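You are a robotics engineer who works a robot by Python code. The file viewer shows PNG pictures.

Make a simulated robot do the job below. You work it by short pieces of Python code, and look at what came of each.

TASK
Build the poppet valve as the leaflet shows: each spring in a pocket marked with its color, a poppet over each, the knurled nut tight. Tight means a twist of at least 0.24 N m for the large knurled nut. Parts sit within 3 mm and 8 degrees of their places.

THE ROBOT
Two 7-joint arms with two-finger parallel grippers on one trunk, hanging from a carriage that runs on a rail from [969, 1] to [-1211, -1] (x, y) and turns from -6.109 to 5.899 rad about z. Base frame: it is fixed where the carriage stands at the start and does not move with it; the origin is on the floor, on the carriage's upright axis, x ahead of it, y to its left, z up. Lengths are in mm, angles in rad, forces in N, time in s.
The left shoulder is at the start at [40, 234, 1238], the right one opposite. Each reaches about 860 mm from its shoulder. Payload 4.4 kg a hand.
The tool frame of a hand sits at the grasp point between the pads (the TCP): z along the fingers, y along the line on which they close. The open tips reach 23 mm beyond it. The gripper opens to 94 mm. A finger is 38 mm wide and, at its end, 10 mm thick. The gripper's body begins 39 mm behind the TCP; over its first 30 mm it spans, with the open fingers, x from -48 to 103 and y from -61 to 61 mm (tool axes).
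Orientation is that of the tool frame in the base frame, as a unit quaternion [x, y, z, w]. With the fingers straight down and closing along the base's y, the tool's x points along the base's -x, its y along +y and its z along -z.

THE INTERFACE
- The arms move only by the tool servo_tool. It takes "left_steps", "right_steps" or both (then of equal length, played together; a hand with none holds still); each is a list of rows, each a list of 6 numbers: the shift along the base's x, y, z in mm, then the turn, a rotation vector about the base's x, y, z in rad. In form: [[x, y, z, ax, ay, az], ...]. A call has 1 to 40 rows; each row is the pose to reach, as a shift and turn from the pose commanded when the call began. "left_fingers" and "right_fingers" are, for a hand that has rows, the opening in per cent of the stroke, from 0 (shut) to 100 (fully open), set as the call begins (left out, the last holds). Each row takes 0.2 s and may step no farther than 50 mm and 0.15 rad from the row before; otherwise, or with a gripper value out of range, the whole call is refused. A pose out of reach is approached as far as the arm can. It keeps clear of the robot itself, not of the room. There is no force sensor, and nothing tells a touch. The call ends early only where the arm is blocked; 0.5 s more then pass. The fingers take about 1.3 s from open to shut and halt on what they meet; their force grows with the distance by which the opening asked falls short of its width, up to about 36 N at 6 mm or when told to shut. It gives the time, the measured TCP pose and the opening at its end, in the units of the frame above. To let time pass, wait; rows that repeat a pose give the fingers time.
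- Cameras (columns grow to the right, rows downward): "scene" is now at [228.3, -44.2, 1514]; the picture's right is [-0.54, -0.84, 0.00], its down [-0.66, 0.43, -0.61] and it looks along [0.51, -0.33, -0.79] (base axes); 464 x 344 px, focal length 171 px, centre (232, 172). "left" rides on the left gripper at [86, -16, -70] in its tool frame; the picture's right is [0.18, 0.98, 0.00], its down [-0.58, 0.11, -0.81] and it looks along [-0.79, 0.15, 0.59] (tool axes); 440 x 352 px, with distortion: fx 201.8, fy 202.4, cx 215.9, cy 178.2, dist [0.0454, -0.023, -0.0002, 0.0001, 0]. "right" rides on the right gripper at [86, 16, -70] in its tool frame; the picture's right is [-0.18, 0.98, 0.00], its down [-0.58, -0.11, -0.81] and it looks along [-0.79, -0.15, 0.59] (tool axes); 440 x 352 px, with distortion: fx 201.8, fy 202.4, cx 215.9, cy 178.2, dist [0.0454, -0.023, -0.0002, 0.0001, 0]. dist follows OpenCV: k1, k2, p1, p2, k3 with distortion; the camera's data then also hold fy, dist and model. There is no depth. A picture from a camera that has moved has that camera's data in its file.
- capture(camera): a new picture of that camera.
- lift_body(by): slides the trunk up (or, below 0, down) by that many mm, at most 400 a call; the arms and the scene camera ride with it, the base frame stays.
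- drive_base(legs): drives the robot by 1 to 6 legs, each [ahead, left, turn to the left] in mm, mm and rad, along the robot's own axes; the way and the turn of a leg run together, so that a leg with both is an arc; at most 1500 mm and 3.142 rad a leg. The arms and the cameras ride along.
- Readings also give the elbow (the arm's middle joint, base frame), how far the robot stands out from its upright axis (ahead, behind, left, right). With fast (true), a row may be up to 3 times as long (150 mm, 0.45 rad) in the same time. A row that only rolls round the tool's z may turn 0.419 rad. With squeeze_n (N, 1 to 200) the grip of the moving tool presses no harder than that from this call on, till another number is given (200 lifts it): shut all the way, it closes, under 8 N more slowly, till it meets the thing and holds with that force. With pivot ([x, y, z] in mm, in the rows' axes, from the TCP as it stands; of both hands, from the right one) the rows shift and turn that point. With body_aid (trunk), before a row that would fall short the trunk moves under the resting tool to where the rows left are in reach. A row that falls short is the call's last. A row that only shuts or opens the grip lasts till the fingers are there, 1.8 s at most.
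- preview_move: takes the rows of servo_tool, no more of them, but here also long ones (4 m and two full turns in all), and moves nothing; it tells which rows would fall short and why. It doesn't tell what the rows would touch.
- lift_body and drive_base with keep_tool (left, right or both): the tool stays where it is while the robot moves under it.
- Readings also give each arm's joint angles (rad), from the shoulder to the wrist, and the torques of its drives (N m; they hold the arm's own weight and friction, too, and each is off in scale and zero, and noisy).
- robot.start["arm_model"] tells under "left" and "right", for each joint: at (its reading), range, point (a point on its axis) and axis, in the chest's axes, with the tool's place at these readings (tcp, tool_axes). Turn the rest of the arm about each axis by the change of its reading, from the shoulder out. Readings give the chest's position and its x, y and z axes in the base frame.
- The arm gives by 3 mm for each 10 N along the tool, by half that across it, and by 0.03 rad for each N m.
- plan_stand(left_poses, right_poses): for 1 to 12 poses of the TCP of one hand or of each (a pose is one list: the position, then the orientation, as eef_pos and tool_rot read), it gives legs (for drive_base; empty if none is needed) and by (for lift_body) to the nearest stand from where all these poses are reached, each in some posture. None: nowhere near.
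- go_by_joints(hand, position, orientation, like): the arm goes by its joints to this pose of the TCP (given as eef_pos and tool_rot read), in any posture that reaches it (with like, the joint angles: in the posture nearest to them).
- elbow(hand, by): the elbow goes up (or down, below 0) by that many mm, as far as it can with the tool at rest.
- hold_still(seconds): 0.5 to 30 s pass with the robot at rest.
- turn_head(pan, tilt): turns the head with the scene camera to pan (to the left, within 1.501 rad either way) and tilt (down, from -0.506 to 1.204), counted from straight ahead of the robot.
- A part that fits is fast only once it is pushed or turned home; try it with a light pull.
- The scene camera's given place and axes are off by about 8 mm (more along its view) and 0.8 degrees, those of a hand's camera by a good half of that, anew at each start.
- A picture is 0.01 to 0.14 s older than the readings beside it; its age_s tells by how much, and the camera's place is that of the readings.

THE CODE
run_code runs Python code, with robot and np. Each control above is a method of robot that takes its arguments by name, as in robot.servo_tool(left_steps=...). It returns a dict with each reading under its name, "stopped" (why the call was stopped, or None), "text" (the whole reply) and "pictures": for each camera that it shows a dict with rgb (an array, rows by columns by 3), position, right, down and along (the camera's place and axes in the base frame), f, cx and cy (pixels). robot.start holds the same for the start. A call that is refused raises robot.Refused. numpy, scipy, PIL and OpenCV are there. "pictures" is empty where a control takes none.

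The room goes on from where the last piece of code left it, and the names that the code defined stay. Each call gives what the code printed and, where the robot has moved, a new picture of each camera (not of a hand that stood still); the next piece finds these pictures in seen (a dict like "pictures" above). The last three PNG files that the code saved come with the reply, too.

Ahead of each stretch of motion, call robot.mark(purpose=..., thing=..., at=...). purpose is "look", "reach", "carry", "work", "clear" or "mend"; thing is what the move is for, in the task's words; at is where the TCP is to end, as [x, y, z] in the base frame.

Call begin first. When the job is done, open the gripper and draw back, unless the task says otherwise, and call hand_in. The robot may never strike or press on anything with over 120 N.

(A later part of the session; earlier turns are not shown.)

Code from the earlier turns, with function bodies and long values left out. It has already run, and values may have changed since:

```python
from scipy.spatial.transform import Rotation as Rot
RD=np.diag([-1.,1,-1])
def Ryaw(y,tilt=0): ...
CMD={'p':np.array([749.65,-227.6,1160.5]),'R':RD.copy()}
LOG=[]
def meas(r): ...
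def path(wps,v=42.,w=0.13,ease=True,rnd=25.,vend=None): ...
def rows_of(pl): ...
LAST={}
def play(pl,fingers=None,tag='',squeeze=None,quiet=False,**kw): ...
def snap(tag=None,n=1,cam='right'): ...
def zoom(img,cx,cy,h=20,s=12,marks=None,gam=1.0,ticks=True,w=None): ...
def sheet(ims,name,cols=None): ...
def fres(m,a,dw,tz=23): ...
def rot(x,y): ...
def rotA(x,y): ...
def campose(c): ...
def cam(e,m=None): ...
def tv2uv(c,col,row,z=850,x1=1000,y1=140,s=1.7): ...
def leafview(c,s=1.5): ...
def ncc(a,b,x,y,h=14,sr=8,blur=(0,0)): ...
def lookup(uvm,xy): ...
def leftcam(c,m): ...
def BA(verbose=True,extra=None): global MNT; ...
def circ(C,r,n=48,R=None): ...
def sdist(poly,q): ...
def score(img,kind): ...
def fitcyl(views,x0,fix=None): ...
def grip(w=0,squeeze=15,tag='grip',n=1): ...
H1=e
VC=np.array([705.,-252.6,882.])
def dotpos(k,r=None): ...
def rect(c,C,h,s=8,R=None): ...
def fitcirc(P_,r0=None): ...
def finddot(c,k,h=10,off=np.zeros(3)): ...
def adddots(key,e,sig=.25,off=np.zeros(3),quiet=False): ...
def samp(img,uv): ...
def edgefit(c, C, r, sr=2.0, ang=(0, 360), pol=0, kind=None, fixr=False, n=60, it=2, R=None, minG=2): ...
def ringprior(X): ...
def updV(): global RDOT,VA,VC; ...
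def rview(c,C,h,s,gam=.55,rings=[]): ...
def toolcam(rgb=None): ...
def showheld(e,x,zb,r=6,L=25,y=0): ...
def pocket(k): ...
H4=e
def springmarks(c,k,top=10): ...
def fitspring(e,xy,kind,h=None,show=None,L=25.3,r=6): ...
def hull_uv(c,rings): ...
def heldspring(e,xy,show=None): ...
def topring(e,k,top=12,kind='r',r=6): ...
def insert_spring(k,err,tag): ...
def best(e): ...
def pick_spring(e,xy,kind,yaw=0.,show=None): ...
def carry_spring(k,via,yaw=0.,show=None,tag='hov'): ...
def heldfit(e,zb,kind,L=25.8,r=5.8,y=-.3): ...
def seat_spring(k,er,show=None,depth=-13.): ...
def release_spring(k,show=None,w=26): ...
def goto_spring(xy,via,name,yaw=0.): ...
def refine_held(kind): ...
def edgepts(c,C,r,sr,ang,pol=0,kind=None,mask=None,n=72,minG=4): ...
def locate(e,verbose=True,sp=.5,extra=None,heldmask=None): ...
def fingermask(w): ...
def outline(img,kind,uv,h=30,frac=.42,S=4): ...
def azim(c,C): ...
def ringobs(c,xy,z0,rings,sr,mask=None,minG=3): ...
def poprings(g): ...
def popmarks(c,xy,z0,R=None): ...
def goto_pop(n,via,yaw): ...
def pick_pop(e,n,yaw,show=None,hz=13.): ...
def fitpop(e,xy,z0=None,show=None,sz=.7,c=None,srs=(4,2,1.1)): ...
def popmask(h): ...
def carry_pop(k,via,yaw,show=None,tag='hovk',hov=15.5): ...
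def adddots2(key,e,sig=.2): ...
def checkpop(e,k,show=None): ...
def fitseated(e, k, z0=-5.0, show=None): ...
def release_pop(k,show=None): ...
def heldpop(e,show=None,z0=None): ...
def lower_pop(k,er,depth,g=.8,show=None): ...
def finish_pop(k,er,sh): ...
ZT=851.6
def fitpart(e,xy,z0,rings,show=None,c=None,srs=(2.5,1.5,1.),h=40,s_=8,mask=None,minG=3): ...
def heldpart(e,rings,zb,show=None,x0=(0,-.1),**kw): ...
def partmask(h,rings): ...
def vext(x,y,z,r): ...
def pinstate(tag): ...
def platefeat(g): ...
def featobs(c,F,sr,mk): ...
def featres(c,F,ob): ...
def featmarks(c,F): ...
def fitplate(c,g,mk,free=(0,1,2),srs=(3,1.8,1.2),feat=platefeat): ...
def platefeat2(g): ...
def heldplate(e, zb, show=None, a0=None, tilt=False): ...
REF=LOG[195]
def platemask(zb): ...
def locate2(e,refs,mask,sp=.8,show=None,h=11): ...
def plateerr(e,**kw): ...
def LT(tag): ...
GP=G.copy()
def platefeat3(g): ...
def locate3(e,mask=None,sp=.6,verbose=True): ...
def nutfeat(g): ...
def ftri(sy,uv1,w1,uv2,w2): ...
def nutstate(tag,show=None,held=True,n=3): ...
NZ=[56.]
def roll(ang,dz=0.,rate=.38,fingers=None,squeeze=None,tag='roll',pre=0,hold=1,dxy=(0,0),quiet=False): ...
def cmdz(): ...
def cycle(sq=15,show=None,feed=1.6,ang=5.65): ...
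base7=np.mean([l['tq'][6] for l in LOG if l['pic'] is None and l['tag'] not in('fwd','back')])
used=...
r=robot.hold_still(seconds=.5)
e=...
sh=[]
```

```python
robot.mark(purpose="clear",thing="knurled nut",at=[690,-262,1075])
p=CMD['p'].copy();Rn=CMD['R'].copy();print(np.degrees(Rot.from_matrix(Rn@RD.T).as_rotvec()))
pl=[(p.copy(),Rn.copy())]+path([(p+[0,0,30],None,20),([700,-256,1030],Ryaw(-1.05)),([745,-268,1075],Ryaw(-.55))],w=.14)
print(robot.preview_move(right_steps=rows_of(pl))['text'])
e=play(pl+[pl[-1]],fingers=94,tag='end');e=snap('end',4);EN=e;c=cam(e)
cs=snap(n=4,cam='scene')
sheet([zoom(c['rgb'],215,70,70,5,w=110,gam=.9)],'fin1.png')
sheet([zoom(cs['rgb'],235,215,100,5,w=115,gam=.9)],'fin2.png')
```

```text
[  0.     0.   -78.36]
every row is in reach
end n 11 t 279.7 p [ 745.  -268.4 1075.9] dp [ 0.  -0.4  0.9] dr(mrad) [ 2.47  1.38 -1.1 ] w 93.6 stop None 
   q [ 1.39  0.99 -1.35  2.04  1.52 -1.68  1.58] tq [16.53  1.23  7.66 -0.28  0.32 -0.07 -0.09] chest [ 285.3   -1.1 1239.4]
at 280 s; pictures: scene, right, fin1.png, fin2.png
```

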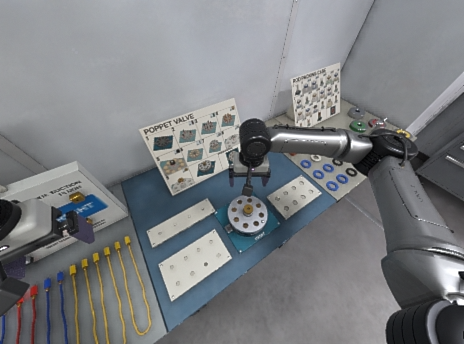

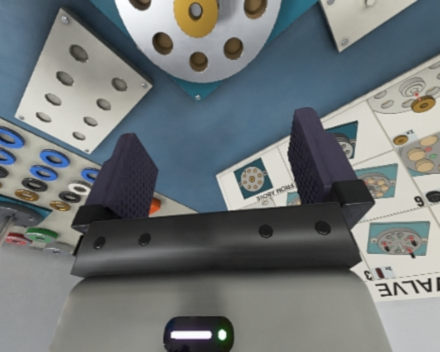

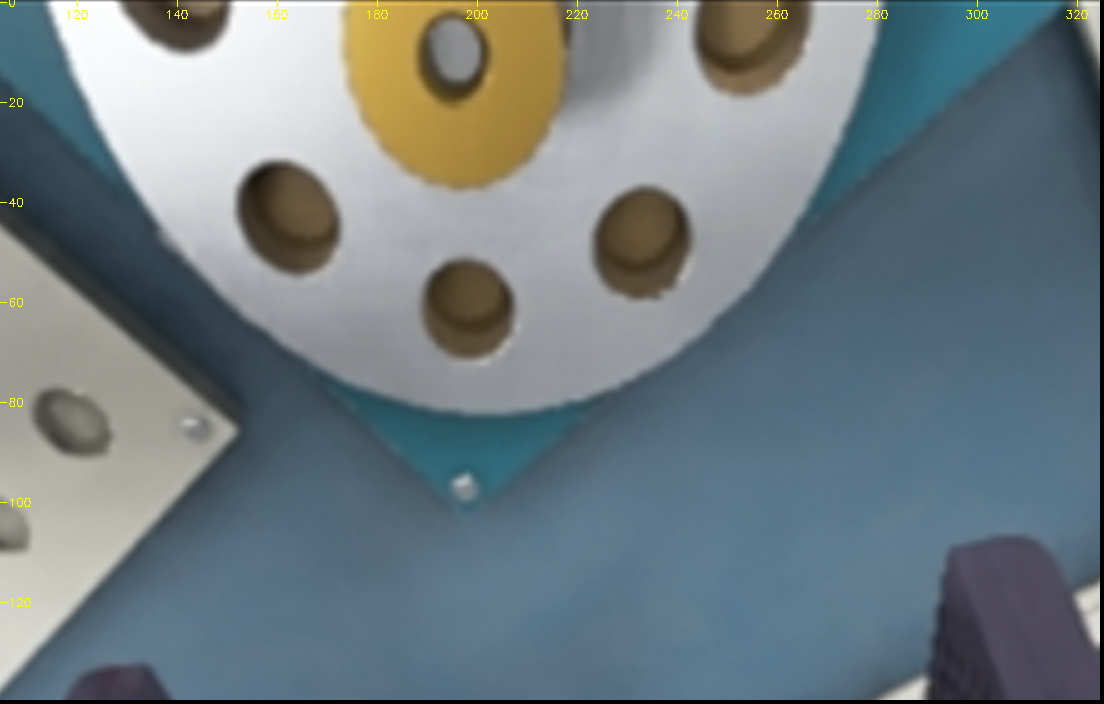

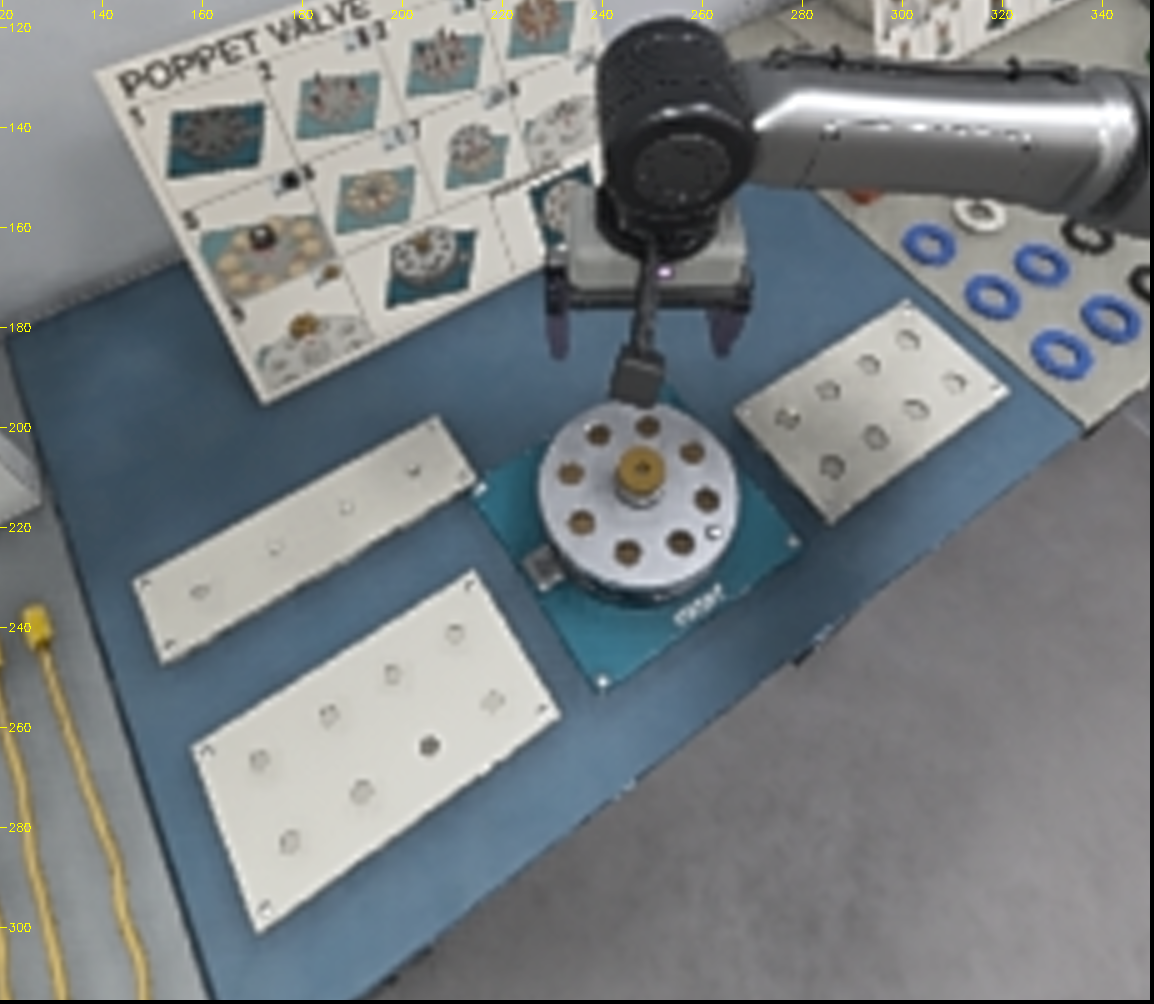

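```python
p,R=locate2(EN,[REF,LOG[197],H1,H4],np.zeros((352,440),np.uint8),sp=.5);c=cam(EN)
g,m,n=fitplate(c,GP,fingermask(94),[0,1,2,3],feat=platefeat3);print('plate offset',g[:2]-VC[:2],'angle',np.degrees(g[2]),'top above body',g[3]+ZT-VC[2],m)
print('nut offset',fitpart(EN,VC,VC[2]+48.2,[(17.7,15,90,270),(5.7,15,0,360)])[0]-VC)
```

```text
marks 3 corr [ 0.02 -0.61  0.35 -1.51  0.03  0.08] rms px 0.16
plate offset [ 0.56 -0.39] angle 202.52672524978328 top above body 28.38377457843967 0.11
nut offset [-0.37  0.16 48.2 ]
at 280 s; pictures: none, as the robot has not moved
```

Request:
hand_in()

```text
Handed in.
```

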